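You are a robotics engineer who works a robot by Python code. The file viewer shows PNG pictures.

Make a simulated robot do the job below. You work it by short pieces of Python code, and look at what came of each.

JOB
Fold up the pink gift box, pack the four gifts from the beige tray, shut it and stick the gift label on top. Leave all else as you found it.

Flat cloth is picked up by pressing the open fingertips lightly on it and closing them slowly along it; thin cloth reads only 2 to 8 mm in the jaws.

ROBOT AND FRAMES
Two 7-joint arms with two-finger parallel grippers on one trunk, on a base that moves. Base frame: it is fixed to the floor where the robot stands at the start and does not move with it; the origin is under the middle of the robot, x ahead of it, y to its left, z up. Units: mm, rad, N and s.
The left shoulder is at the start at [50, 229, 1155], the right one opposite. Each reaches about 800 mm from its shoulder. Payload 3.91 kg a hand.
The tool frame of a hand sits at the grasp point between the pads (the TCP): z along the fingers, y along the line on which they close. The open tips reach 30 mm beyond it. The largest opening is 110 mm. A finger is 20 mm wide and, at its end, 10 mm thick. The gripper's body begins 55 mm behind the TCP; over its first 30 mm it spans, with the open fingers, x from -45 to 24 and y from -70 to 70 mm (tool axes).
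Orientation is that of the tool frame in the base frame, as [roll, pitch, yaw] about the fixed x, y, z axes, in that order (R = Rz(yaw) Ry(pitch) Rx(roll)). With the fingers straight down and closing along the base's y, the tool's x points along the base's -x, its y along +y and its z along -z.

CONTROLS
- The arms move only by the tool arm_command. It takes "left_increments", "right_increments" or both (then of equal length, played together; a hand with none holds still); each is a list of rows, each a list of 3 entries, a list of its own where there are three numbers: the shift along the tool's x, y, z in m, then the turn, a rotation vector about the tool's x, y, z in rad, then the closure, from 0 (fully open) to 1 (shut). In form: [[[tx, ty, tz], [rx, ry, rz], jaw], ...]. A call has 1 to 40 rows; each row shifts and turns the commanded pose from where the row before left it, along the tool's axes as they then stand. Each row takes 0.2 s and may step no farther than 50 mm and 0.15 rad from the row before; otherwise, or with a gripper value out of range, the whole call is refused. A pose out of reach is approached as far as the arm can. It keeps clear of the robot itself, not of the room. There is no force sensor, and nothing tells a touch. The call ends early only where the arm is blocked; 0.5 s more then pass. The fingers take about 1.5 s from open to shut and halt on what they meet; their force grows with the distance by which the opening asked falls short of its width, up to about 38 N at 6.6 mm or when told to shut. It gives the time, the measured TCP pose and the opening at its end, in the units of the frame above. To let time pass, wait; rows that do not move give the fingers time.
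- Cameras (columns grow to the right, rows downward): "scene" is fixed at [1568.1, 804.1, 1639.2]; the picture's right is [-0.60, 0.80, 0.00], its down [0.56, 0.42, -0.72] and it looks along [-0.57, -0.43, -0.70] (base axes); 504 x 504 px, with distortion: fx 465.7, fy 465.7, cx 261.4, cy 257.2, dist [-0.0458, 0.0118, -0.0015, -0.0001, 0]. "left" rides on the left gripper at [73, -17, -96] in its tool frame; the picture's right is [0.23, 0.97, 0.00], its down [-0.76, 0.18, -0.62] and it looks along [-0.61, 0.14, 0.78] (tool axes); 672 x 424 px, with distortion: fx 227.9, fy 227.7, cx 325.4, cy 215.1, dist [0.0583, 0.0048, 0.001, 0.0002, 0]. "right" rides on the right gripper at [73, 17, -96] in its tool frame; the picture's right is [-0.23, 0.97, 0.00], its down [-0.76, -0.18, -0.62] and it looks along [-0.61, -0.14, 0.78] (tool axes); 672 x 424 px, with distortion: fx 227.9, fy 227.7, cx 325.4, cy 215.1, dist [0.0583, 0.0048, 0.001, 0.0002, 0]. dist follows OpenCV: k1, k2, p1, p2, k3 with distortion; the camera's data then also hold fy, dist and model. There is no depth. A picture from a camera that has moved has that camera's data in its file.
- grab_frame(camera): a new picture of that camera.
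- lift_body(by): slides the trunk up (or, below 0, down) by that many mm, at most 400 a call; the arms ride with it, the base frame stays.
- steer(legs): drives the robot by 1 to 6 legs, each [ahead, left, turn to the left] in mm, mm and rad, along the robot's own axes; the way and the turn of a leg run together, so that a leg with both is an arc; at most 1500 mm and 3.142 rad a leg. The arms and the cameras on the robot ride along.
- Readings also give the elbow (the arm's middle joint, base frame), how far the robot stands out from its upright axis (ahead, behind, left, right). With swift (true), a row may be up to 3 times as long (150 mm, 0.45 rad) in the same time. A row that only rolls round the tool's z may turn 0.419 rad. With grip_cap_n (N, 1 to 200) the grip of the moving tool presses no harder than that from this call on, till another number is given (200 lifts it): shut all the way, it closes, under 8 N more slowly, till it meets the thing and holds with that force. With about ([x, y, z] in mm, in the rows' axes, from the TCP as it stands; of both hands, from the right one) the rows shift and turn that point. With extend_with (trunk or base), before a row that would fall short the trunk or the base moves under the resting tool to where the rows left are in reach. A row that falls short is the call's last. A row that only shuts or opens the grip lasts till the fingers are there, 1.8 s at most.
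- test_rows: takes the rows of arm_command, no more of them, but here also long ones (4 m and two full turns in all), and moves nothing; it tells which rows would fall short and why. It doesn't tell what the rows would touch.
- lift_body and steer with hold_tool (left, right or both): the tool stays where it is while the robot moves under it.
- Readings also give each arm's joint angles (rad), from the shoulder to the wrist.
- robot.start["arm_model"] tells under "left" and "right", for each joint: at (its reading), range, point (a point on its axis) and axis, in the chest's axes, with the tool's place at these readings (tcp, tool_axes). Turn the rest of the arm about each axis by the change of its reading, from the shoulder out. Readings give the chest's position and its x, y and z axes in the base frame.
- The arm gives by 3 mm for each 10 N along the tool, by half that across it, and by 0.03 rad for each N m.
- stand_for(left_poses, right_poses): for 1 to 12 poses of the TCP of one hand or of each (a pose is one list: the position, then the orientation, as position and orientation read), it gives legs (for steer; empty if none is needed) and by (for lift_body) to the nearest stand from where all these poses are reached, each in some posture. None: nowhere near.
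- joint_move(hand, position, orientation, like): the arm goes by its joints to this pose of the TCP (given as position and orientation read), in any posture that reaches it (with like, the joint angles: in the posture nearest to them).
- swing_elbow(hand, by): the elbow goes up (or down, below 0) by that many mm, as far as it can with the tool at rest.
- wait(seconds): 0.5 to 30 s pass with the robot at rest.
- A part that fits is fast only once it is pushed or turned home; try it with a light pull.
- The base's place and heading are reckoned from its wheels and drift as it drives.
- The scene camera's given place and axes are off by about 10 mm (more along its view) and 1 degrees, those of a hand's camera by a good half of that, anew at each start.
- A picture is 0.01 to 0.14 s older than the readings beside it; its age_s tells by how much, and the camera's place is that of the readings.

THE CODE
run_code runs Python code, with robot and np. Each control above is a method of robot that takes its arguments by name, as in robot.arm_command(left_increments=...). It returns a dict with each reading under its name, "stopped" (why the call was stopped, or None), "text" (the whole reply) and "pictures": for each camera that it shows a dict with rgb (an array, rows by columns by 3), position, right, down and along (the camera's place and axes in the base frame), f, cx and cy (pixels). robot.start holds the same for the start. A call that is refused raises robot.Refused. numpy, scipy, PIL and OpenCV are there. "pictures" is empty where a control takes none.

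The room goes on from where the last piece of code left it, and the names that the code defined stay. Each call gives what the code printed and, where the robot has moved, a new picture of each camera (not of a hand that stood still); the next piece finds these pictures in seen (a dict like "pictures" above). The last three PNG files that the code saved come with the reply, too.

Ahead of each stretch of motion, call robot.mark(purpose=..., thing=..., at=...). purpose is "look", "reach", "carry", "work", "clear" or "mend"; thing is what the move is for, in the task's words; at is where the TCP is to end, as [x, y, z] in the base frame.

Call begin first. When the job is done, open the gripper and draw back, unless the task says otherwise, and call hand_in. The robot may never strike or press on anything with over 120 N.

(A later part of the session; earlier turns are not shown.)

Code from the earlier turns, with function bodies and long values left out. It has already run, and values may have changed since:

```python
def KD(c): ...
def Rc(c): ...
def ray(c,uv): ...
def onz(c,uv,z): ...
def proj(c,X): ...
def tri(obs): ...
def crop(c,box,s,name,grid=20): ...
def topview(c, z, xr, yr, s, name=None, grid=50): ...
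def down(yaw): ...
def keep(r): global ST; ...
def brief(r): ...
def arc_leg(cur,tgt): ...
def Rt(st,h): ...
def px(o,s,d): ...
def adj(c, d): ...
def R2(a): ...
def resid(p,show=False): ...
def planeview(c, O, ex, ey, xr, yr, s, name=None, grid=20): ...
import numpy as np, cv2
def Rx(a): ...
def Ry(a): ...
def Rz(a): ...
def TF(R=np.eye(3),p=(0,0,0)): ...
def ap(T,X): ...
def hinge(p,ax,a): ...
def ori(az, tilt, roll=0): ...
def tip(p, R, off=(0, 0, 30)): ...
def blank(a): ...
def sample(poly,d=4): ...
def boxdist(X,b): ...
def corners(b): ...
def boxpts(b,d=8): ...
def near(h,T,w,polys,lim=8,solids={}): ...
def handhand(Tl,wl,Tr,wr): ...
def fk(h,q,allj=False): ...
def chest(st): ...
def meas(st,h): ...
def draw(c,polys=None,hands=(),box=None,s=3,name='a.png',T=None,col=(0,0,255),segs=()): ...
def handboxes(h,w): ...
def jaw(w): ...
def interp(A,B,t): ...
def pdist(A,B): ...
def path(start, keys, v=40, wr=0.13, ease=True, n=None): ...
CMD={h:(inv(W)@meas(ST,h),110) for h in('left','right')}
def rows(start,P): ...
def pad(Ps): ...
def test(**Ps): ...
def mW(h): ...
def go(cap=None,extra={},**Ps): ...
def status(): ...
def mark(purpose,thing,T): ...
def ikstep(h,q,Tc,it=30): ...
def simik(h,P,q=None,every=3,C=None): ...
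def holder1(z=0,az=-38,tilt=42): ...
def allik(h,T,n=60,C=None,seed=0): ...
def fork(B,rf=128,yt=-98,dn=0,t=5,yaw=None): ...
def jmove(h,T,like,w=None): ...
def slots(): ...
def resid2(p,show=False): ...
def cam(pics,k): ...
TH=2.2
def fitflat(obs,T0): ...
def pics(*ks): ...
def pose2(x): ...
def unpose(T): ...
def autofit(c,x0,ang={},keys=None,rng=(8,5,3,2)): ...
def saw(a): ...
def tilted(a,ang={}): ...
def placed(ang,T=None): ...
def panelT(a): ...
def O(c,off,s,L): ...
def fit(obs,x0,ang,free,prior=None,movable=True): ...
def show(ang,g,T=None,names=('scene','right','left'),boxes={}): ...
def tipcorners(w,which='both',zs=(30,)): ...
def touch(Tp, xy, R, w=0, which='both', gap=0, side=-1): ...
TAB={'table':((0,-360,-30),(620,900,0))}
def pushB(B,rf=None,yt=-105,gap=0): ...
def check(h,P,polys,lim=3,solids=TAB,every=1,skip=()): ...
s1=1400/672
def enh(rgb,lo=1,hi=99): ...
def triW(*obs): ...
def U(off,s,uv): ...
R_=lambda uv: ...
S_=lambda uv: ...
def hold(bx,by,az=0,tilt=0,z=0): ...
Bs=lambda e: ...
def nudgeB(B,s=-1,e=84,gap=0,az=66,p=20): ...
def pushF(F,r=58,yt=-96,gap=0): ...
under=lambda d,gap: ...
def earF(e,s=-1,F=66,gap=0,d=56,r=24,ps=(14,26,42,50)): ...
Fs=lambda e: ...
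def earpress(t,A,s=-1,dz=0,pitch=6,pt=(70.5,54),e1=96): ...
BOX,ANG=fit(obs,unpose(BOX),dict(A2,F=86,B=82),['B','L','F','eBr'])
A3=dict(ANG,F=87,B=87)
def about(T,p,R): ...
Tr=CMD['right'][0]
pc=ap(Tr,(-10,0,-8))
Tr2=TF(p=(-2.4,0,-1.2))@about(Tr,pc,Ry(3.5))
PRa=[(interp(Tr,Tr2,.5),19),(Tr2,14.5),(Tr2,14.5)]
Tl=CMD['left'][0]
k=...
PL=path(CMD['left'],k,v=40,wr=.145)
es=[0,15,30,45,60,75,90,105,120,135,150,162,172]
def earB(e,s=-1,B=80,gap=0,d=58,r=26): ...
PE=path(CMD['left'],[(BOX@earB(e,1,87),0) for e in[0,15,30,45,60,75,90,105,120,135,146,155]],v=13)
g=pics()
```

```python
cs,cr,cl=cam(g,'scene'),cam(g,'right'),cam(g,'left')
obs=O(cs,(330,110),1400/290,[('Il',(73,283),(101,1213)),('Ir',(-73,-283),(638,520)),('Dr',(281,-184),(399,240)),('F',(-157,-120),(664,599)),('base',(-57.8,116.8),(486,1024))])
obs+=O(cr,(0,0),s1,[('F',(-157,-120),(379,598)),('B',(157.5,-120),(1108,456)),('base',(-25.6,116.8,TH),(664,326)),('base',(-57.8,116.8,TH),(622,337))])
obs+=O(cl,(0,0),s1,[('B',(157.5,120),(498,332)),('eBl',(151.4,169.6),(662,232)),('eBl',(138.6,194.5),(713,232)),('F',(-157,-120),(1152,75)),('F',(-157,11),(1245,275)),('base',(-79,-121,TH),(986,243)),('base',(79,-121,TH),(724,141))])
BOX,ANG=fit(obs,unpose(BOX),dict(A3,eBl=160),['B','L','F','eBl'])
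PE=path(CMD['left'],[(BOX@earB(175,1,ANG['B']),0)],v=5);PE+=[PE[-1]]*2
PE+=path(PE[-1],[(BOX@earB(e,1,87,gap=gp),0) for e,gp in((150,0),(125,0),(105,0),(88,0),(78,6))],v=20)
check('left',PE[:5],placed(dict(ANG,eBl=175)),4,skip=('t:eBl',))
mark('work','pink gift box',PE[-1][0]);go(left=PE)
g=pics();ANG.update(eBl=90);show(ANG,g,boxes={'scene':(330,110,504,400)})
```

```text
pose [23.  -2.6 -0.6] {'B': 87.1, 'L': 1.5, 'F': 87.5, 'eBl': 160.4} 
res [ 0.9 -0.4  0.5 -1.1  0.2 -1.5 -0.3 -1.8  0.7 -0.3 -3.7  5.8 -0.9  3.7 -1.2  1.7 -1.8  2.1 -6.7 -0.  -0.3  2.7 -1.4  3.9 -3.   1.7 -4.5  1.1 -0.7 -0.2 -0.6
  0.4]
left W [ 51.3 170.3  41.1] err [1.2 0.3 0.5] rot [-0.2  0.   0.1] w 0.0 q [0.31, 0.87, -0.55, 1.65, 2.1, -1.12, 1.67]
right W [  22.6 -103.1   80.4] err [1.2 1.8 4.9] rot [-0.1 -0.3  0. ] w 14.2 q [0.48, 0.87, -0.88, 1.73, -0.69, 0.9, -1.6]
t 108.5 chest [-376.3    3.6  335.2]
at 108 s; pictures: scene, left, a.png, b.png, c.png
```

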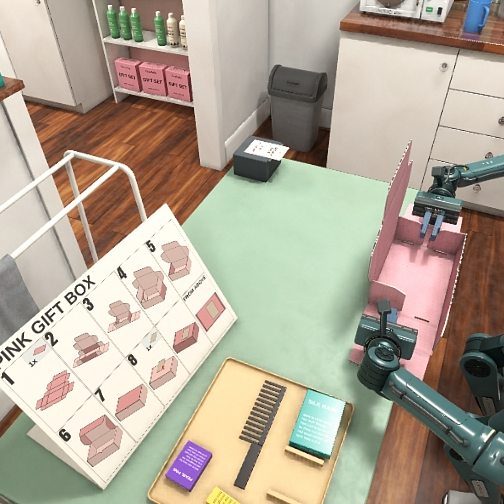

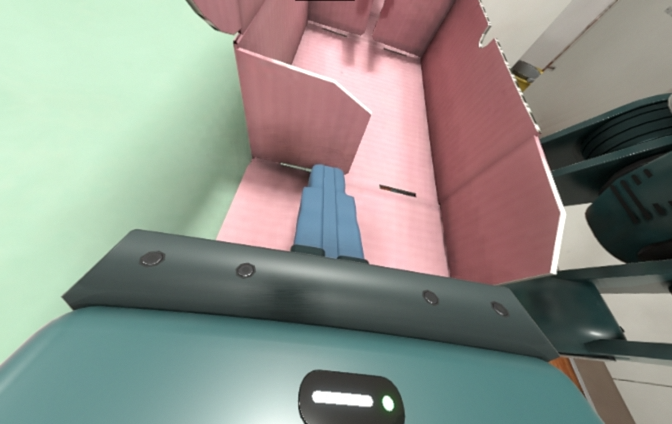

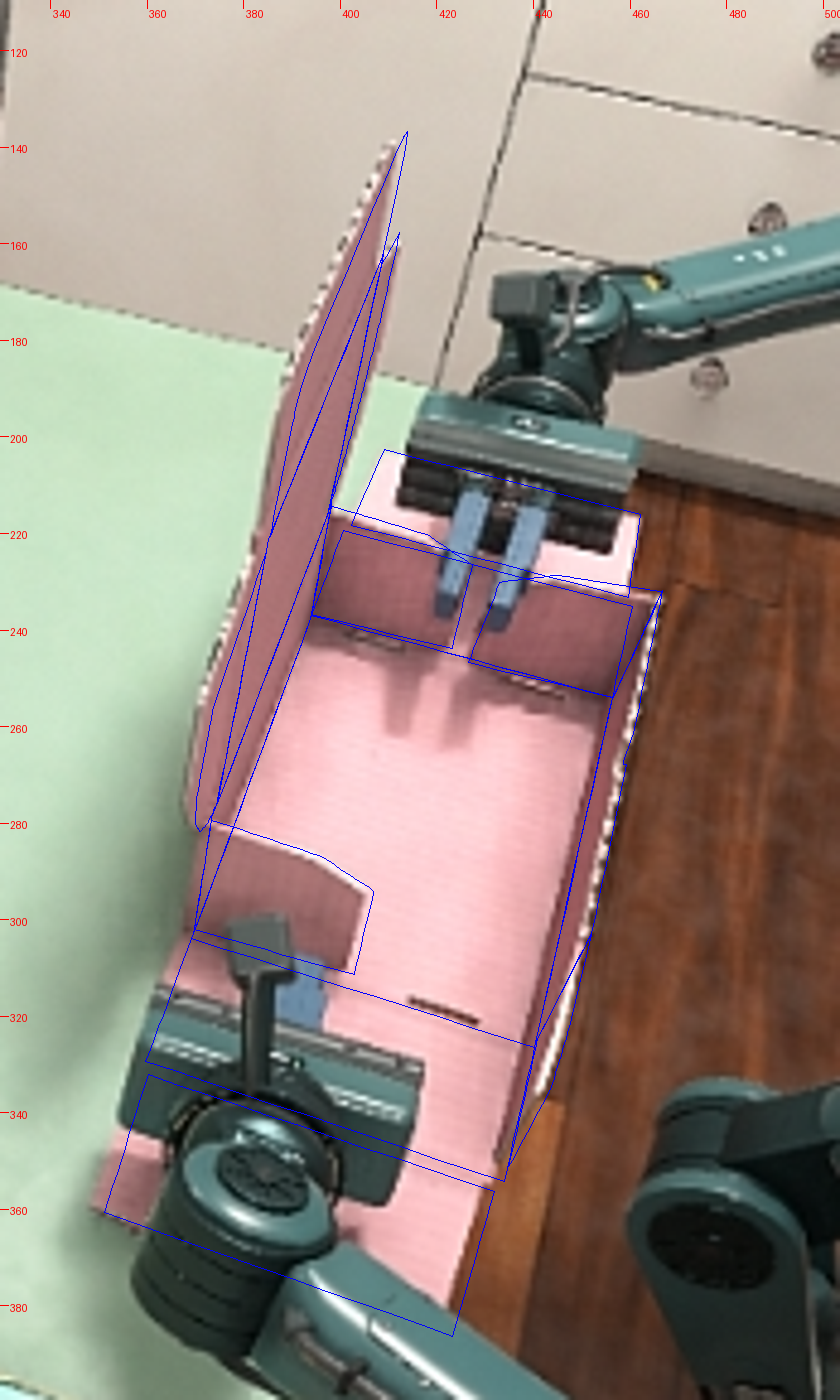

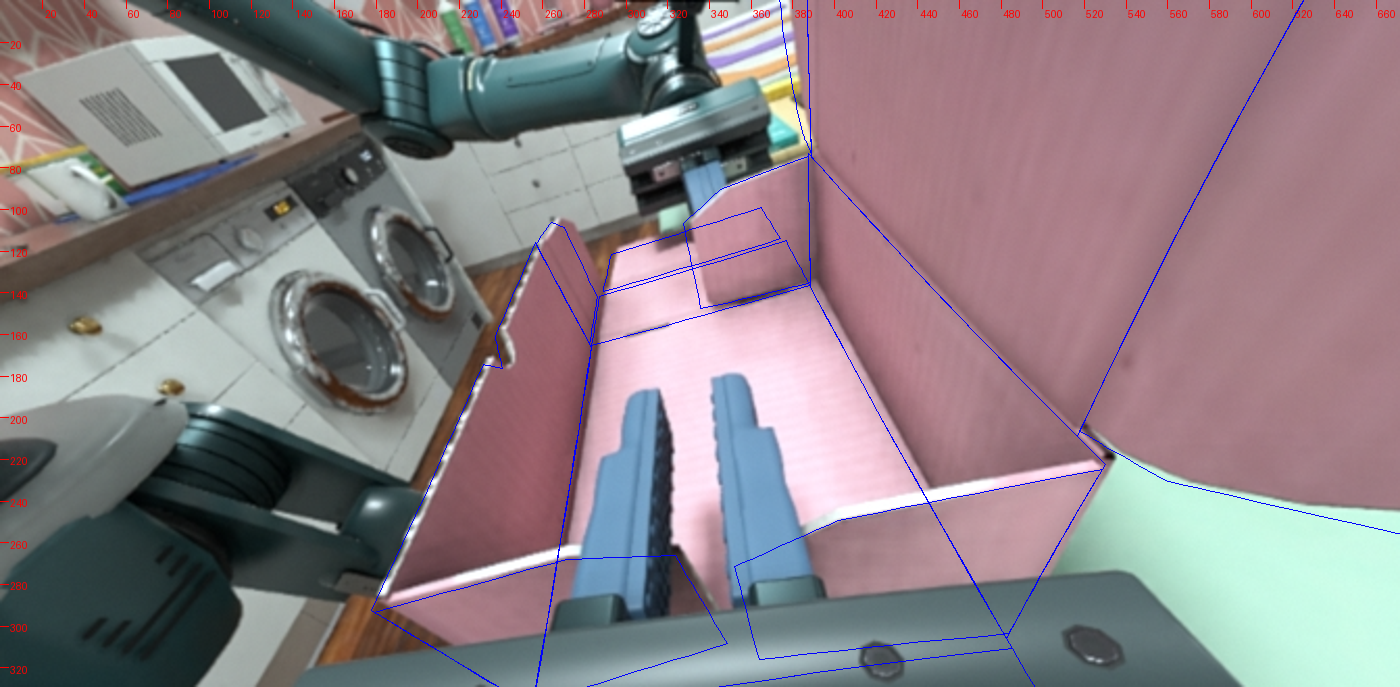

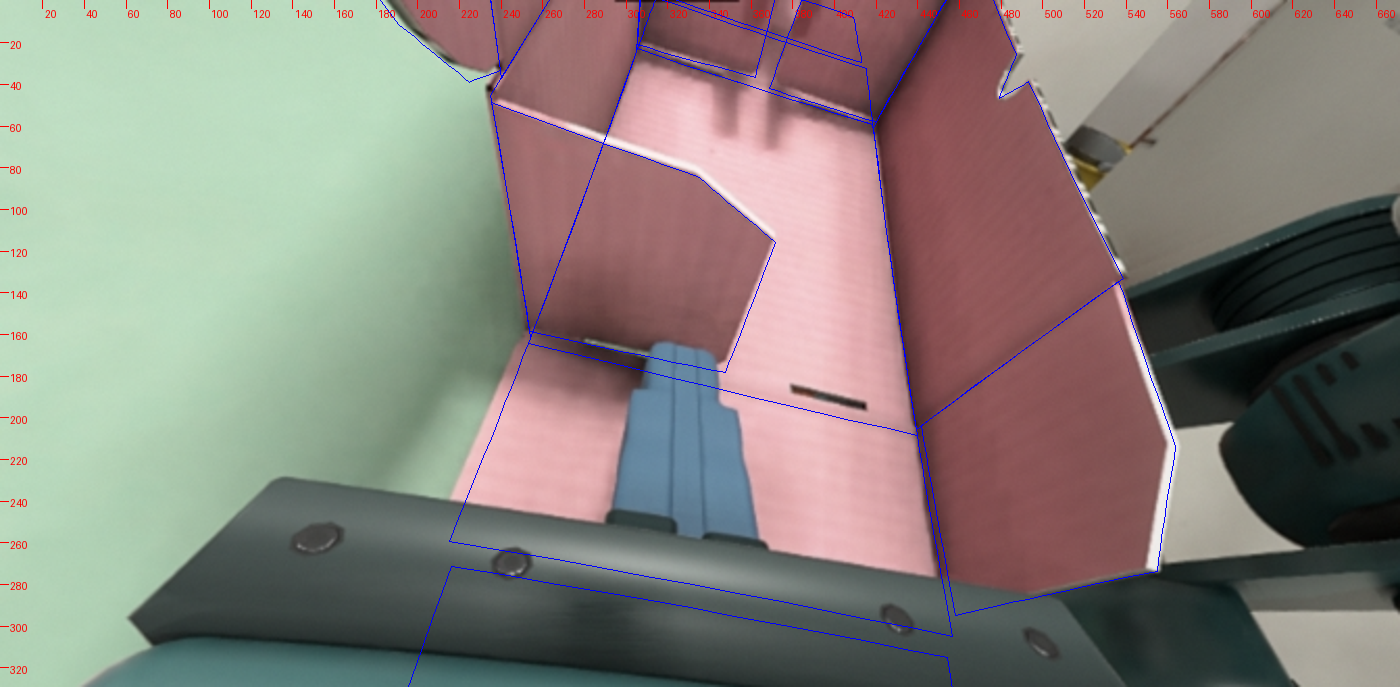

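```python
cs,cr,cl=cam(g,'scene'),cam(g,'right'),cam(g,'left')
obs=O(cs,(330,110),1400/290,[('Il',(73,283),(89,1207)),('Ir',(-73,-283),(641,521)),('Dr',(281,-184),(398,239)),('F',(-157,-120),(664,599)),('base',(-57.8,116.8),(479,1022)),('base',(-25.6,116.8),(409,1000)),('eBl',(138.6,194.5),(367,895))])
obs+=O(cr,(0,0),s1,[('F',(-157,-120),(380,596)),('B',(157.5,-120),(1112,456)),('base',(-25.6,116.8,TH),(668,325)),('base',(-57.8,116.8,TH),(624,335)),('eBl',(138.6,194.5),(684,222))])
obs+=O(cl,(0,0),s1,[('B',(157.5,120),(490,92)),('eBl',(151.4,169.6),(697,171)),('eBl',(138.6,194.5),(773,236)),('F',(-157,120),(1124,274)),('eFl',(-151.4,169.6),(1172,442)),('base',(-25.6,116.8,TH),(791,388)),('base',(-57.8,116.8,TH),(866,407))])
BOX,ANG=fit(obs,unpose(BOX),ANG,['B','L','F','eBl','eFl'])
eF=lambda e,gap=0,B=BOX:B@earF(e,1,ANG['F'],d=58,r=28,gap=gap,ps=(18,28,44,54))
k=[(BOX@tip((-10,205,32),ori(-86,70,180)),0),(BOX@tip((-70,218,30),ori(-76,71,180)),0),(BOX@tip((-104,208,29),ori(-66,72,180)),0),(eF(0,9),0,22)]
PL=path(CMD['left'],k,v=36);check('left',PL,placed(ANG),6)
PE=path(PL[-1],[(eF(e),0) for e in[0,15,30,45,60,75,90,105,120,135,146,155]],v=13)
test(left=(PL+PE+[(eF(175),0)]))
```

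```text
pose [25.1 -2.3 -0.3] {'B': 87.9, 'L': 1.4, 'F': 87.0, 'eBl': 93.7, 'eFl': 0.2} 
res [ 2.9  1.  -1.4 -1.6  0.2 -1.2 -1.1 -2.   1.5 -0.1  1.3 -0.2  1.4 -1.9 -0.7  6.5  0.1  1.6 -2.2  2.  -1.8  2.9  0.8  2.8 -1.   2.  -0.6  0.9 -0.5  0.2 -1.8
  1.6 -0.2  1.9 -0.2  2.1 -0.4  1.3]
every row is in reach
at 108 s; pictures: scene
```

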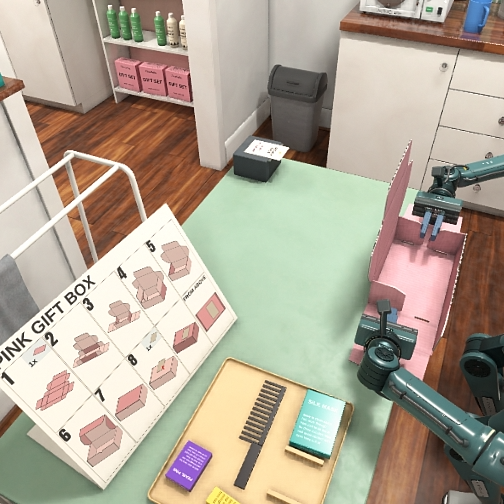

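```python
mark('reach','pink gift box',PL[-1][0]);go(left=PL)
mark('work','pink gift box',PE[-1][0]);go(left=PE)
g=pics();ANG.update(eFl=155);show(ANG,g,boxes={'scene':(330,110,504,400)})
```

```text
left W [-89.2 201.7  37.4] err [-0.6  0.2  0.2] rot [-0.1  0.1  0.3] w 0.0 q [-0.82, 1.04, 0.07, 2.21, 2.31, -0.48, 1.4]
right W [  22.5 -102.7   80.4] err [1.2 2.2 4.9] rot [-0.  -0.3  0. ] w 14.3 q [0.48, 0.86, -0.88, 1.73, -0.69, 0.9, -1.6]
t 110.4 chest [-376.2    5.   336.1]
left W [-15.2  90.6  55.6] err [0.5 1.  1.1] rot [ 0.1  0.  -0. ] w 0.0 q [0.6, 0.83, -0.87, 2.07, 1.44, -1.25, 2.38]
right W [  22.6 -102.6   80.6] err [1.2 2.3 5.1] rot [-0.2 -0.2 -0.1] w 14.2 q [0.48, 0.87, -0.88, 1.73, -0.69, 0.9, -1.6]
t 114.1 chest [-376.2    5.1  336.1]
at 114 s; pictures: scene, left, a.png, b.png, c.png
```

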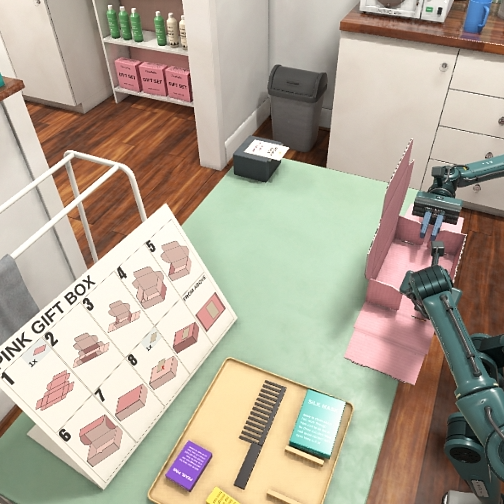

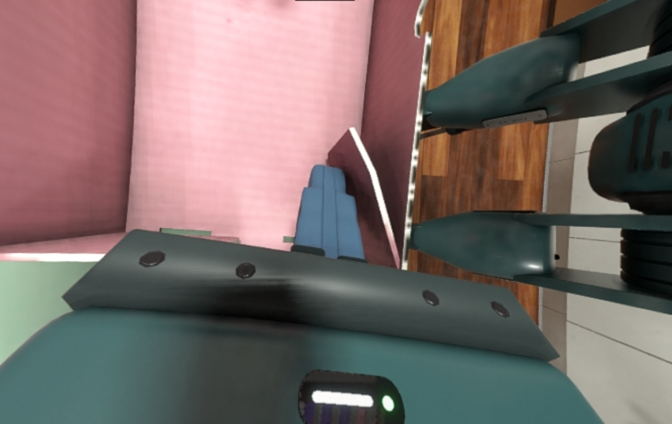

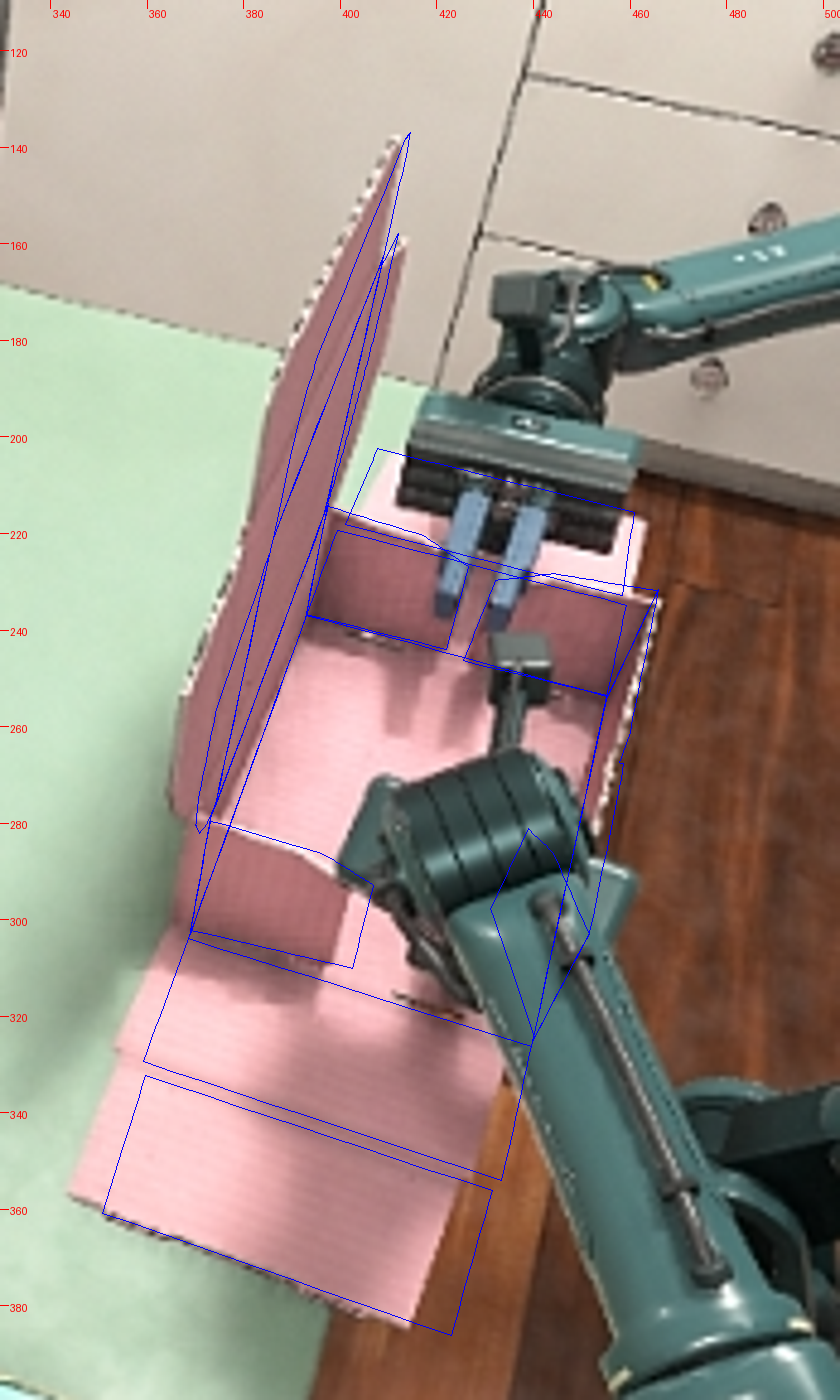

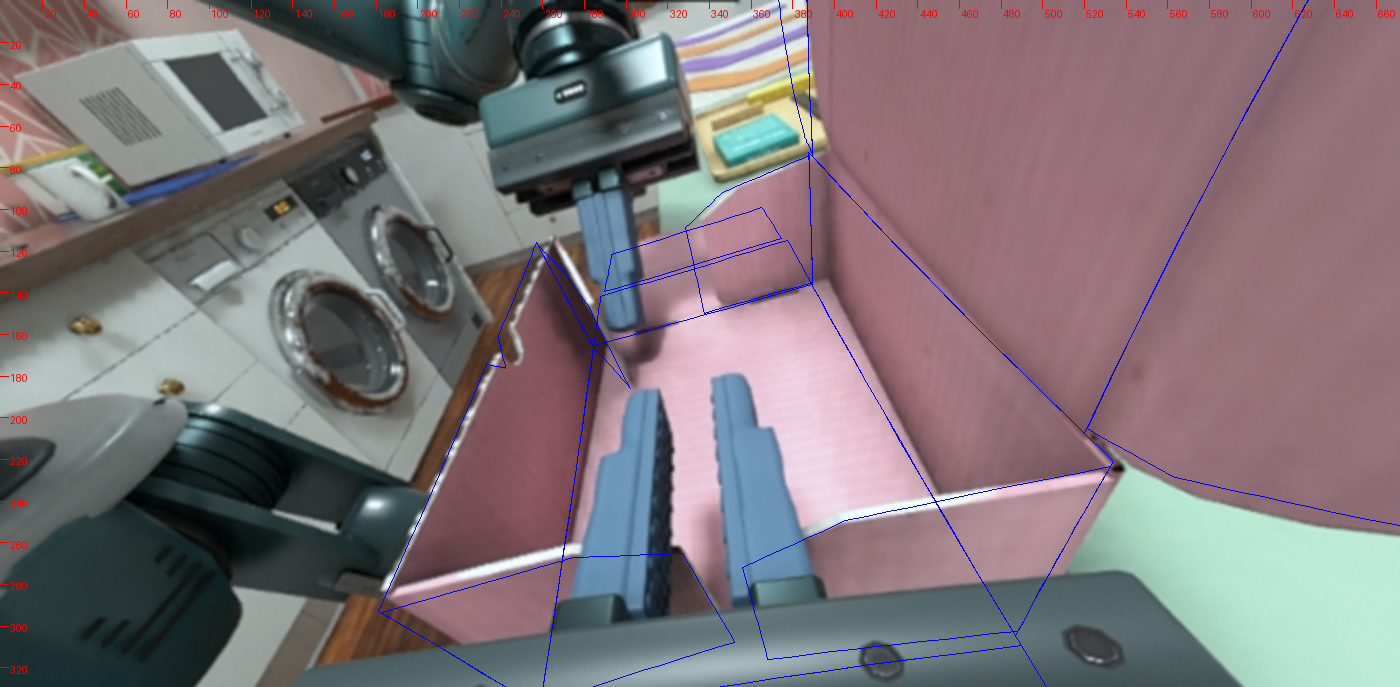

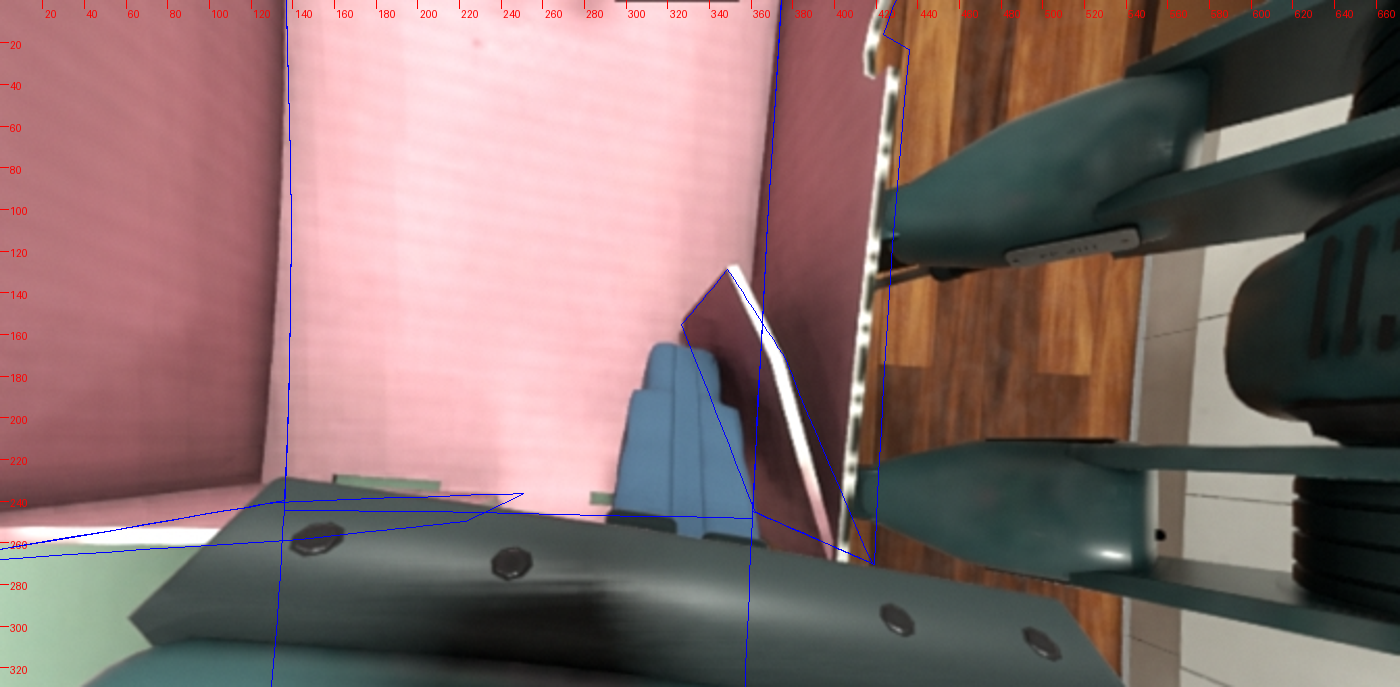

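```python
cs,cr,cl=cam(g,'scene'),cam(g,'right'),cam(g,'left')
obs=O(cs,(330,110),1400/290,[('Il',(73,283),(68,1196)),('Il',(-73,283),(410,1330)),('Ir',(-73,-283),(648,524)),('F',(-157,-120),(662,600)),('base',(-57.8,116.8),(463,1016)),('base',(-25.6,116.8),(394,994))])
obs+=O(cl,(0,0),s1,[('eFl',(-138.6,194.5),(733,266)),('F',(-157,11),(893,70)),('base',(57.8,116.8,TH),(333,478)),('base',(25.6,116.8,TH),(440,486)),('base',(-25.6,116.8,TH),(591,498))])
BOX,ANG=fit(obs,unpose(BOX),ANG,['F','eFl'])
eF=lambda e,gap=0:BOX@earF(e,1,ANG['F'],d=58,r=28,gap=gap,ps=(18,28,44,54))
PE=path(CMD['left'],[(eF(175),0)],v=5);PE+=[PE[-1]]*2
check('left',PE[-1:],placed(dict(ANG,eFl=175)),4,skip=('t:eFl',))
PE+=path(PE[-1],[(eF(e,gp),0) for e,gp in((150,0),(125,0),(105,0),(88,0),(78,6))],v=20)
mark('work','pink gift box',PE[-1][0]);go(left=PE)
g=pics();ANG.update(eFl=90,eBl=90);show(ANG,g,boxes={'scene':(330,110,504,400)})
```

```text
pose [26.5 -3.3 -3.3] {'F': 87.8, 'eFl': 160.6} 
res [ 0.3 -1.4 -0.1 -1.   2.  -0.3  0.7 -0.9  1.1  0.6  0.9  0.1  0.1  0.9  0.  -2.6 -0.4  0.6 -0.5  0.5 -0.1  0.4]
0 [-28.1  80.7  54. ] {'f+r:eFl': 0.9}
left W [  7.  169.3  48.6] err [-0.7  0.8  0.8] rot [ 0.  -0.   0.2] w 0.0 q [0.3, 1.05, -0.62, 1.93, 1.9, -0.97, 1.94]
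right W [  22.8 -102.8   80.4] err [1.4 2.1 4.9] rot [-0.1 -0.2 -0. ] w 14.3 q [0.48, 0.86, -0.88, 1.73, -0.69, 0.9, -1.6]
t 117.3 chest [-376.2    5.   336.2]
at 117 s; pictures: scene, left, a.png, b.png, c.png
```

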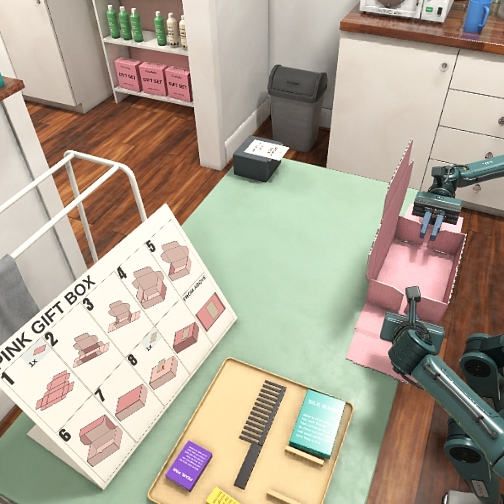

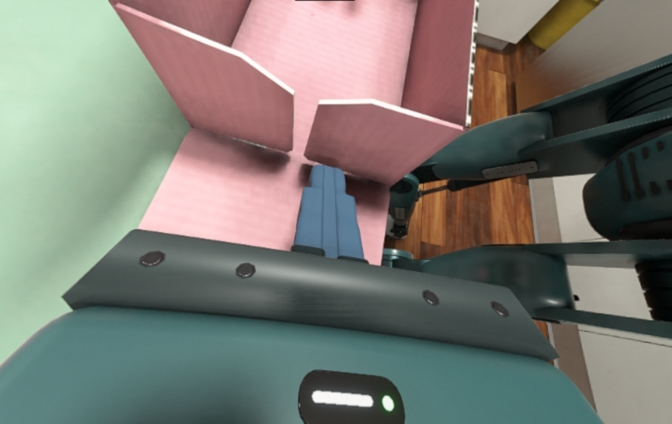

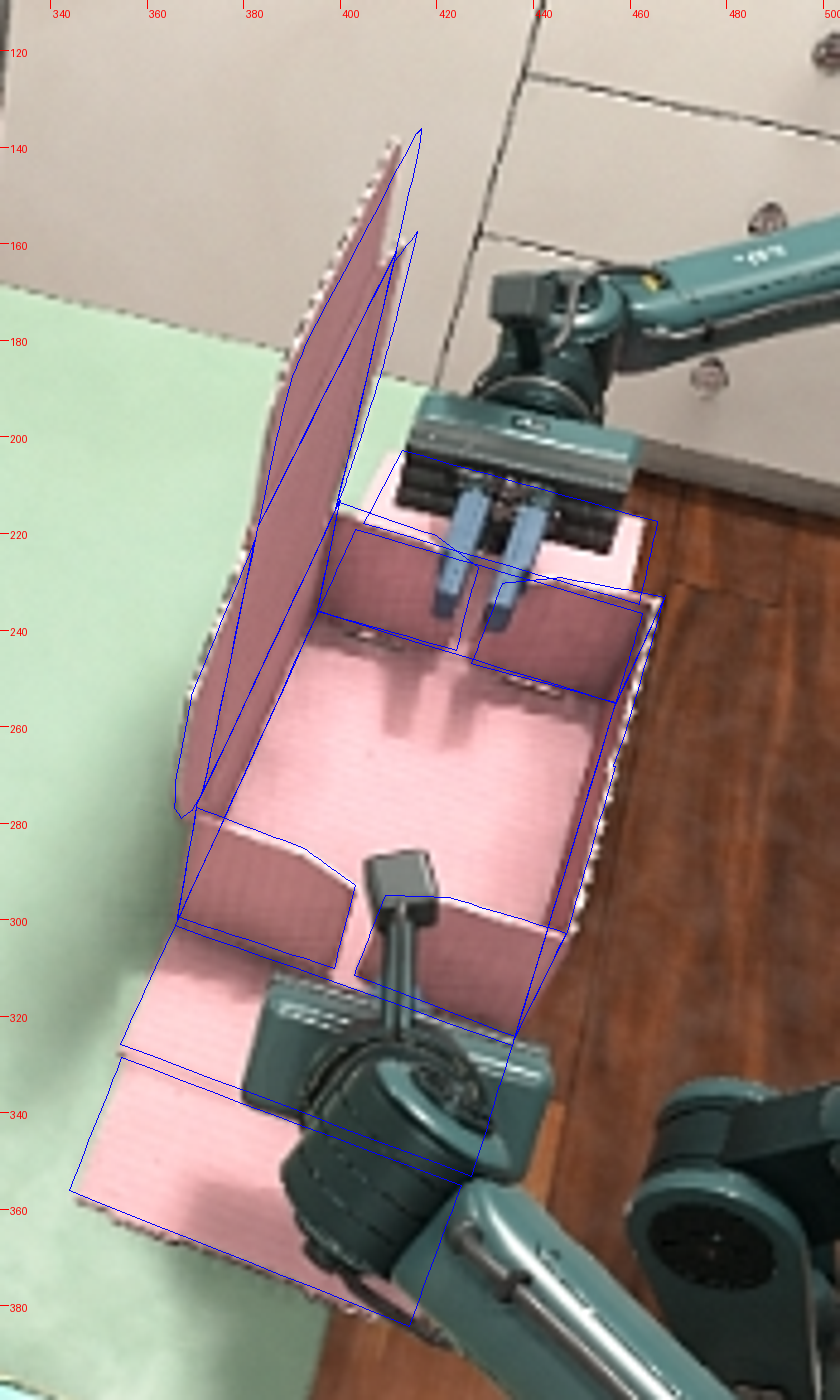

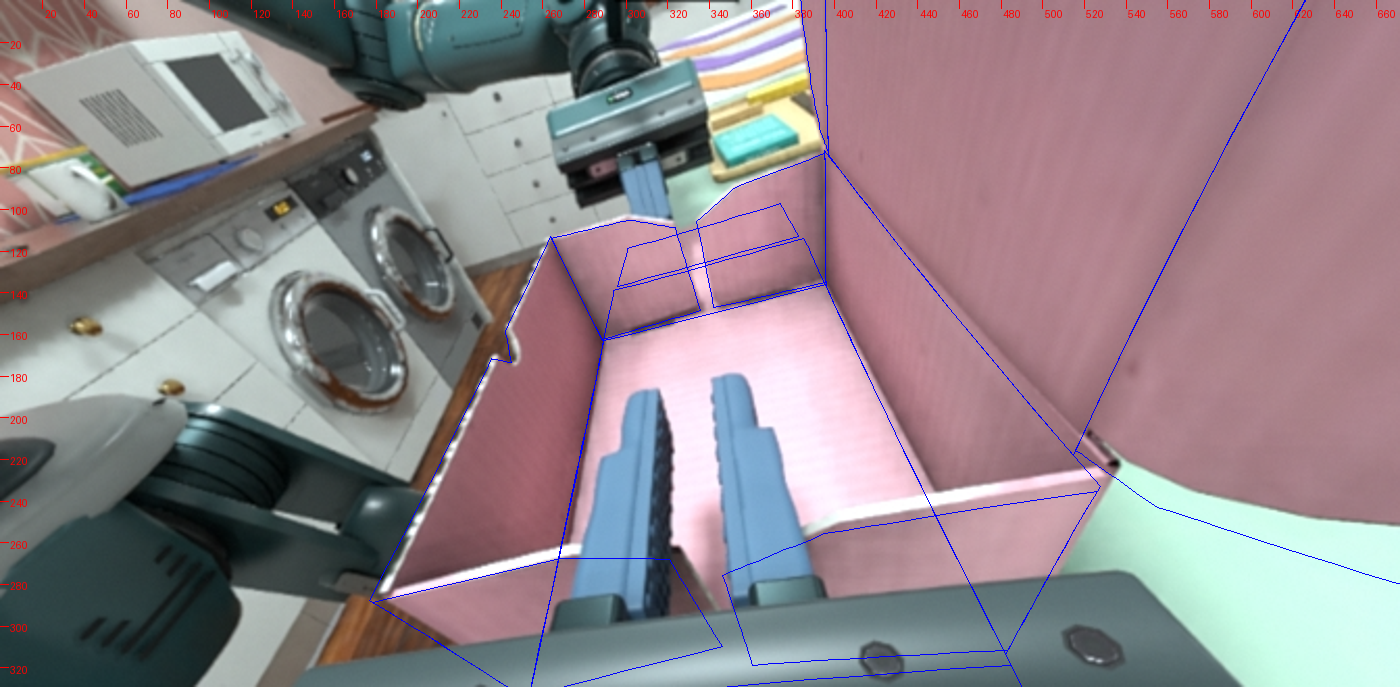

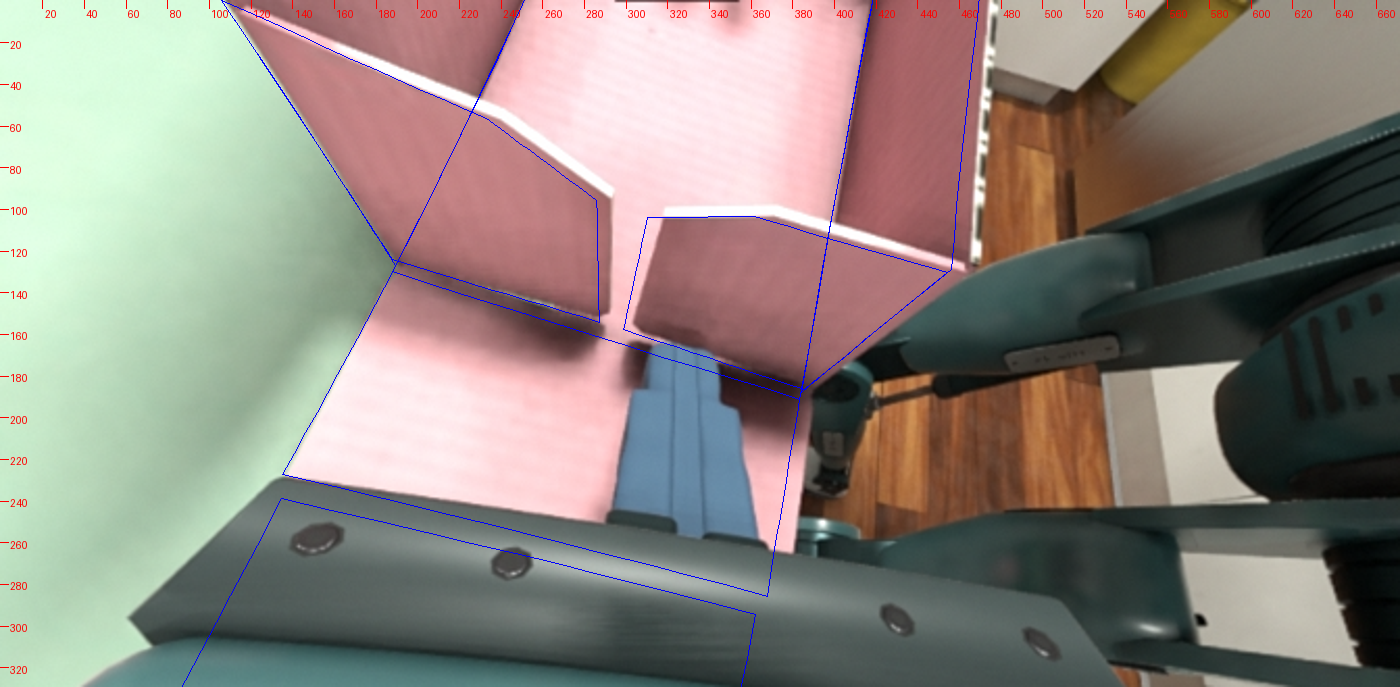

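```python
cs,cr,cl=cam(g,'scene'),cam(g,'right'),cam(g,'left')
obs=O(cs,(330,110),1400/290,[('Il',(73,283),(76,1202)),('Ir',(-73,-283),(645,523)),('F',(-157,-120),(662,600)),('F',(-157,120),(573,936)),('Sl',(79.8,203),(119,1056)),('Dl',(281,184),(184,697)),('Dr',(281,-184),(402,238))])
obs+=O(cr,(0,0),s1,[('F',(-157,-120),(384,591)),('B',(157.5,-120),(1116,464)),('F',(-157,120),(552,237))])
obs+=O(cl,(0,0),s1,[('eBl',(151.4,169.6),(502,114)),('eBl',(138.6,194.5),(613,193)),('eFl',(-138.6,194.5),(665,213)),('eFl',(-151.4,169.6),(777,211)),('F',(-157,120),(977,266)),('base',(79,122,TH),(400,268)),('base',(-79,122,TH),(812,391))])
BOX,ANG=fit(obs,unpose(BOX),ANG,['B','L','F','eBl','eFl'])
def sideR(s,az,p,lean): return Rx(-s*lean)@ori(-s*az,90-p,180)
def sidekey(s,S,I,c,bx,az,p,lean,w=0,yout=None,gap=0):
    n='l' if s>0 else 'r';which='+' if s>0 else '-';R=sideR(s,az,p,lean)
    Tp=panelT({'S'+n:S,'I'+n:I})['I'+n];f=lambda w:touch(Tp,(bx,s*(207.3+c)),R,w,which,gap)
    if yout is not None:
        for _ in range(6):
            yo=(s*ap(f(w),tipcorners(w,'-' if s>0 else '+'))[:,1]).min();w+=(yout-yo)
    return f(w),w
SK=[(0,0,50,-54,30,0,0,0,None),(8,5,50,-50,30,0,0,0,None),(22,9,50,-40,30,0,0,0,None),(40,11,49,-36,30,6,0,0,None),(58,12,48,-34,30,16,0,0,None),(75,13,47,-33,26,26,4,10,None),(90,14,46,-31,20,36,10,32,None),
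    (90,35,45,-28,12,46,15,50,None),(90,55,43,-24,6,55,16,62,None),(90,75,42,-20,2,62,16,0,146),(90,92,42,-16,0,67,14,0,136),(90,108,42,-12,0,70,11,0,128),(90,125,44,-9,0,71,7,0,126.5),(90,142,47,-7,0,72,3,0,126.5),(90,158,50,-6,0,72,0,0,126)]
KL=[]
for S,I,c,bx,az,p_,ln,w,yo in SK:
    T,w=sidekey(1,S,I,c,bx,az,p_,ln,w,yo);KL.append((BOX@T,w))
    print(S,I,(BOX@T)[:3,3],round(w),near('left',BOX@T,w,placed(dict(ANG,Sl=S,Il=I)),7,TAB))
```

```text
pose [26.8 -2.1 -1.5] {'B': 87.5, 'L': -0.6, 'F': 87.5, 'eBl': 94.4, 'eFl': 93.5} 
res [ 2.2  0.3 -0.8 -1.3 -0.8 -1.7  0.9 -0.7  1.8  0.6  0.9  1.  -2.1 -1.6 -1.9  6.  -0.1  1.1 -3.9  1.2 -0.1  1.7 -0.6 -1.2  0.3 -0.4 -2.5  0.5 -5.   1.6 -0.4
  5.5 -0.7  2.2]
0 0 [-43.5 276.5 -10. ] 0 {'f+t:Il': 1.1, 'f+r:Il': 1.1, 'f-t:Il': 1.1, 'f-r:Il': 1.1}
8 5 [-39.5 276.9  12.9] 0 {'f+t:Il': 1.8, 'f+r:Il': 3.8, 'f-t:Il': 3.5, 'f-r:Il': 5.9}
22 9 [-29.7 268.7  48.7] 0 {'f+t:Il': 1.4, 'f+r:Il': 5.5, 'f-t:Il': 5.6}
40 11 [-26.1 245.2  90. ] 0 {'f+t:Il': 1.4, 'f+r:Il': 5.9}
58 12 [-24.2 210.7 123. ] 0 {'f+t:Il': 1.3, 'f+r:Il': 6.0}
75 13 [-21.5 173.8 141.1] 10 {'f+t:Il': 2.1, 'f+r:Il': 6.8}
90 14 [-15.9 147.4 144.1] 32 {'f+t:Il': 1.6}
90 35 [-11.7 139.3 139. ] 50 {'f+t:Il': 2.2}
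90 55 [ -7.1 130.9 129. ] 62 {'f+t:Il': 2.3}
90 75 [ -2.7 122.3 115.6] 65 {'f+t:Il': 1.7}
90 92 [  2.1 114.1 106.7] 58 {'f+t:Il': 1.7}
90 108 [  7.4 108.4  97.8] 49 {'f-t:Sl': 5.4, 'f+t:Il': 2.0}
90 125 [ 10.9 106.2  86.9] 45 {'f-t:Sl': 3.6, 'f-r:Sl': 6.4, 'f+t:Il': 1.3}
90 142 [ 13.4 106.7  75.3] 40 {'f-t:Sl': 3.6, 'f-r:Sl': 4.9, 'f+t:Il': 1.6}
90 158 [ 14.4 109.4  64.7] 30 {'f-t:Sl': 3.0, 'f-r:Sl': 3.0, 'f+t:Il': 1.5}
at 117 s; pictures: none, as the robot has not moved
```

```python
TAB['table']=((0,-360,-40),(620,900,1))
T0,_=sidekey(1,0,0,50,-54,30,0,0,0,gap=9);T0=BOX@T0
k=[(BOX@tip((-55,205,36),ori(-68,70,180)),0),(BOX@tip((-104,262,16),ori(-42,84,180)),0),(T0@TF(p=(0,0,-46)),0),(T0,0,25)]
PL=path(CMD['left'],k,v=38);check('left',PL,placed(ANG),6)
PS=path(PL[-1],KL[:11],v=16,wr=.13)
print(len(PL),len(PS));test(left=(PL+PS)[1::2]+KL[11:]);simik('left',PL+PS,every=5);
```

```text
12 21
left hand would fall short: row 12, 13, 14, 15, 16, 17, 18, 19, 20 (row 12: joint 4 at its end (1 is at the shoulder); short by 18.0 mm and 0.07 rad; another posture of the arm reaches the last pose; with extend_with the robot looks for a place from which the rows are in reach)
0 [0.2, 1.1, -0.58, 1.95, 1.96, -0.9, 1.89] 0.0 0.0 el [  97.  500. -144.]
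5 [-0.84, 0.9, 0.19, 2.05, 2.52, -0.63, 1.19] 0.0 0.0 el [ -79.  474. -141.]
10 [-0.71, 0.37, 0.22, 1.85, 2.49, -0.71, 0.99] 0.0 0.0 el [-123.  345. -230.]
15 [-0.73, 0.46, 0.21, 2.04, 2.47, -0.53, 1.11] 0.0 0.0 el [-120.  371. -218.]
20 [-0.84, 0.9, 0.14, 2.38, 2.44, 0.03, 1.39] 0.0 0.0 el [ -78.  474. -142.]
23 [-0.58, 1.41, -0.18, 2.51, 2.62, 0.55, 1.55] 29.3 0.06 el [ 38. 535. -55.]
24 [-0.18, 1.42, -0.52, 2.51, 2.84, 0.66, 1.43] 52.7 0.11 el [ 57. 534. -59.]
25 [0.21, 1.38, -0.82, 2.51, 2.86, 0.81, 1.31] 71.7 0.27 el [ 79. 530. -70.]
26 [0.46, 1.28, -0.97, 2.51, 2.86, 1.03, 1.25] 101.9 0.48 el [106. 522. -88.]
27 [0.57, 1.2, -1.0, 2.51, 2.86, 1.23, 1.25] 131.7 0.65 el [ 129.  511. -103.]
28 [0.57, 1.1, -0.92, 2.51, 2.86, 1.42, 1.24] 158.3 0.79 el [ 144.  498. -124.]
29 [0.42, 0.88, -0.68, 2.51, 2.86, 1.66, 1.11] 168.9 0.88 el [ 149.  459. -184.]
30 [0.14, 0.21, -0.3, 2.51, 2.86, 1.94, 0.55] 104.6 0.6 el [ 111.  287. -299.]
31 [0.09, -0.4, -0.07, 2.43, 2.86, 2.01, -0.1] 24.2 0.11 el [  95.  107. -282.]
32 [0.12, -0.4, -0.09, 2.38, 2.86, 2.01, -0.07] 21.6 0.1 el [ 103.  106. -280.]
at 117 s; pictures: scene
```

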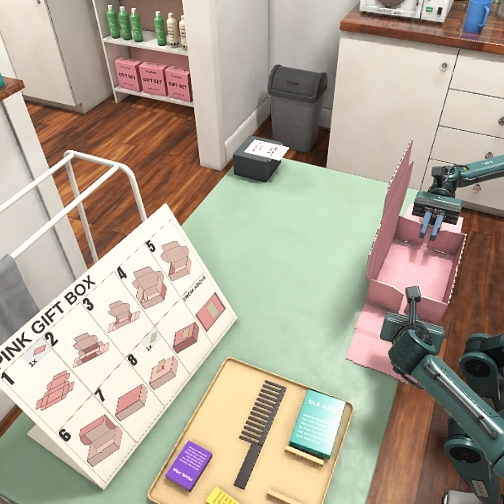

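```python
def sideR(s,tilt,lean): return Rx(-s*lean)@ori(0,tilt,0)
def sidekey(s,S,I,c,bx,tilt,lean,w=0,yout=None,gap=0):
    n='l' if s>0 else 'r';which='-' if s>0 else '+';R=sideR(s,tilt,lean)
    Tp=panelT({'S'+n:S,'I'+n:I})['I'+n];f=lambda w:touch(Tp,(bx,s*(207.3+c)),R,w,which,gap)
    if yout is not None:
        for _ in range(6):
            yo=(s*ap(f(w),tipcorners(w,'+' if s>0 else '-'))[:,1]).min();w+=(yout-yo)
    return f(w),w
SK=[(0,0,48,-56,26,97,60,None),(8,5,48,-54,26,96,60,None),(22,9,48,-48,25,92,60,None),(40,11,48,-40,24,84,60,None),(58,12,47,-32,22,73,60,None),(75,13,46,-24,20,62,60,None),(90,14,45,-16,17,51,60,None),
    (90,35,44,-12,14,40,62,None),(90,55,43,-9,12,30,64,None),(90,75,42,-7,10,21,0,147),(90,92,42,-6,8,15,0,136),(90,108,42,-5,6,11,0,128),(90,125,44,-5,5,7,0,126.5),(90,142,47,-5,4,3,0,126.5),(90,158,50,-5,4,0,0,126)]
KL=[]
for S,I,c,bx,tl,ln,w,yo in SK:
    T,w=sidekey(1,S,I,c,bx,tl,ln,w,yo);KL.append((BOX@T,w))
    print(S,I,(BOX@T)[:3,3],round(w),near('left',BOX@T,w,placed(dict(ANG,Sl=S,Il=I)),7,TAB))
T0=BOX@sidekey(1,0,0,48,-56,26,97,60,gap=9)[0]
k=[(BOX@tip((-30,215,48),ori(-82,70,168)),10),(BOX@tip((-62,300,28),ori(-72,82,135)),36),(T0@TF(p=(0,0,-52)),60),(T0,60,25)]
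PL=path(CMD['left'],k,v=38,wr=.145);check('left',PL,placed(ANG),6)
PS=path(PL[-1],KL[:11],v=16,wr=.13)
print(len(PL),len(PS));test(left=(PL+PS)[1::2]+KL[11:]);simik('left',PL+PS+KL[11:],every=5);
```

```text
0 0 [-35.1 277.4 -43.5] 60 {'f-t:Il': 1.5, 'f-r:Il': -0.8}
8 5 [-33.1 277.5 -20.8] 60 {'f-t:Il': 1.7, 'f-r:Il': 3.8}
22 9 [-26.8 271.3  15.5] 60 {'f-t:Il': 1.5, 'f+t:table': 5.7}
40 11 [-18.8 253.3  56.4] 60 {'f-t:Il': 2.2}
58 12 [-10.5 225.6  89.3] 60 {'f-t:Il': 2.3}
75 13 [ -2.4 192.3 110.8] 60 {'f-t:Il': 2.2}
90 14 [  6.2 159.8 121.3] 60 {'f-t:Il': 2.0}
90 35 [ 11.3 144.3 123. ] 62 {'f-t:Il': 1.7}
90 55 [ 15.  131.7 119.2] 64 {'f-t:Il': 1.4}
90 75 [ 17.9 124.5 111.6] 68 {'f-t:Il': 1.5}
90 92 [ 19.7 114.4 105.7] 57 {'f-t:Il': 1.3}
90 108 [ 21.6 108.4  97.6] 48 {'f+t:Sl': 5.3, 'f-t:Il': 1.2}
90 125 [ 22.  106.5  87. ] 44 {'f+t:Sl': 3.6, 'f+r:Sl': 6.5, 'f-t:Il': 1.4}
90 142 [ 22.6 107.   75.8] 38 {'f+t:Sl': 3.5, 'f+r:Sl': 4.8, 'f-t:Il': 1.5}
90 158 [ 22.6 109.6  65.7] 29 {'f+t:Sl': 3.0, 'f+r:Sl': 3.0, 'f-t:Il': 1.4}
5 [-22.8 295.6  41.9] {'body:table': -4.3}
6 [-30.  313.5  36.5] {'body:table': -0.1}
7 [-36.1 327.9  31.1] {'body:table': 0.7}
8 [-37.4 327.6  25.6] {'body:table': 0.1}
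9 [-38.6 327.4  20.2] {'f-t:table': 4.9, 'body:table': 1.0}
10 [-39.9 327.2  14.7] {'f-t:table': 3.1, 'body:table': -0.1}
11 [-41.2 327.    9.2] {'f-t:table': 2.1, 'body:table': 1.7}
12 [-42.4 326.8   3.8] {'f-t:table': 1.7, 'body:table': 1.8}
13 [-43.7 326.6  -1.7] {'f-t:table': 1.5, 'body:table': 2.4}
14 [-44.9 326.4  -7.2] {'f-t:table': 1.1, 'body:table': 2.6}
15 [-46.2 326.1 -12.6] {'f-t:table': 1.5, 'body:table': 4.0}
16 [-47.5 325.9 -18.1] {'f-t:table': 2.6}
17 [-48.7 325.7 -23.6] {'f-t:table': 4.5}
27 21
every row is in reach
0 [0.24, 1.08, -0.58, 1.91, 2.0, -0.96, 1.88] 0.0 0.0 el [ 102.  498. -146.]
5 [-0.33, 1.13, -0.12, 1.68, 2.59, -1.12, 1.8] 0.0 0.0 el [  26.  509. -133.]
10 [-0.47, 0.87, 0.16, 1.59, 2.44, -1.24, 1.59] 0.0 0.0 el [ -23.  467. -186.]
15 [-0.44, 0.64, 0.25, 1.52, 2.31, -1.34, 0.9] 0.0 0.0 el [ -36.  419. -230.]
20 [-0.34, 0.48, 0.33, 1.36, 2.22, -1.51, 0.15] 0.0 0.0 el [ -24.  377. -263.]
25 [-0.25, 0.36, 0.32, 1.3, 2.14, -1.57, -0.33] 0.0 0.0 el [  -3.  344. -284.]
30 [-0.31, 0.38, 0.34, 1.58, 2.11, -1.45, -0.15] 0.0 0.0 el [ -20.  351. -277.]
35 [-0.34, 0.51, 0.32, 1.94, 1.92, -1.26, 0.13] 0.0 0.0 el [ -20.  386. -259.]
40 [-0.11, 0.73, 0.06, 2.22, 1.53, -1.19, 0.6] 0.0 0.0 el [  44.  438. -230.]
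45 [0.54, 0.7, -0.54, 2.22, 1.12, -1.65, 1.04] 0.0 0.0 el [ 189.  421. -201.]
50 [0.99, 0.63, -1.15, 2.03, 1.13, -1.74, 1.25] 0.0 0.0 el [ 273.  398. -135.]
51 [1.04, 0.63, -1.24, 2.02, 1.12, -1.73, 1.28] 0.0 0.0 el [ 279.  396. -126.]
at 117 s; pictures: scene
```

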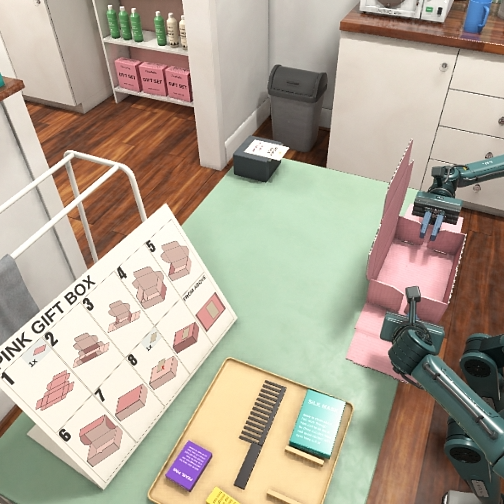

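```python
SK[2]=(22,9,48,-53,25,92,60,None);SK[3]=(40,11,48,-42,24,84,60,None)
KL=[]
for S,I,c,bx,tl,ln,w,yo in SK:
    T,w=sidekey(1,S,I,c,bx,tl,ln,w,yo);KL.append((BOX@T,w))
k=[(BOX@tip((-40,205,46),ori(-80,70,172)),6),(BOX@tip((-88,285,36),ori(-68,80,145)),30),(BOX@tip((-92,305,0),ori(-65,90,112)),48),(T0@TF(p=(0,0,-50)),60),(T0,60,25)]
PL=path(CMD['left'],k,v=40,wr=.148);check('left',PL,placed(ANG),7);print(len(PL))
PS=path(PL[-1],KL[:11],v=15,wr=.13);check('left',PS[:8],{},7)
Tr=CMD['right'][0];Tr2=TF(p=(0,13,-.8))@Tr
PRa=path(CMD['right'],[(Tr2,14.5)],v=4)
test(left=(PL+PS)[1::2]+KL[11:])
mark('reach','pink gift box',PL[-1][0]);go(left=PL,right=PRa)
g=pics();show(ANG,g,boxes={'scene':(330,110,504,420)})
```

```text
10 [-69.2 332.6  -0.3] {'cam:table': 4.7}
32
6 [-25.3 260.8  39.6] {'f+t:table': 4.4}
every row is in reach
left W [-33.7 277.3 -51.8] err [ 1.5 -0.1  0.7] rot [ 0.1 -0.3  0. ] w 59.9 q [-0.2, 0.24, 0.44, 1.32, 1.98, -1.65, -0.26]
right W [ 20.8 -90.4  78.8] err [-0.6  1.5  4.1] rot [-0.2 -0.2 -0. ] w 14.2 q [0.49, 0.84, -0.9, 1.74, -0.71, 0.87, -1.58]
t 124.3 chest [-376.5    4.1  334.8]
at 124 s; pictures: scene, right, left, a.png, b.png, c.png
```

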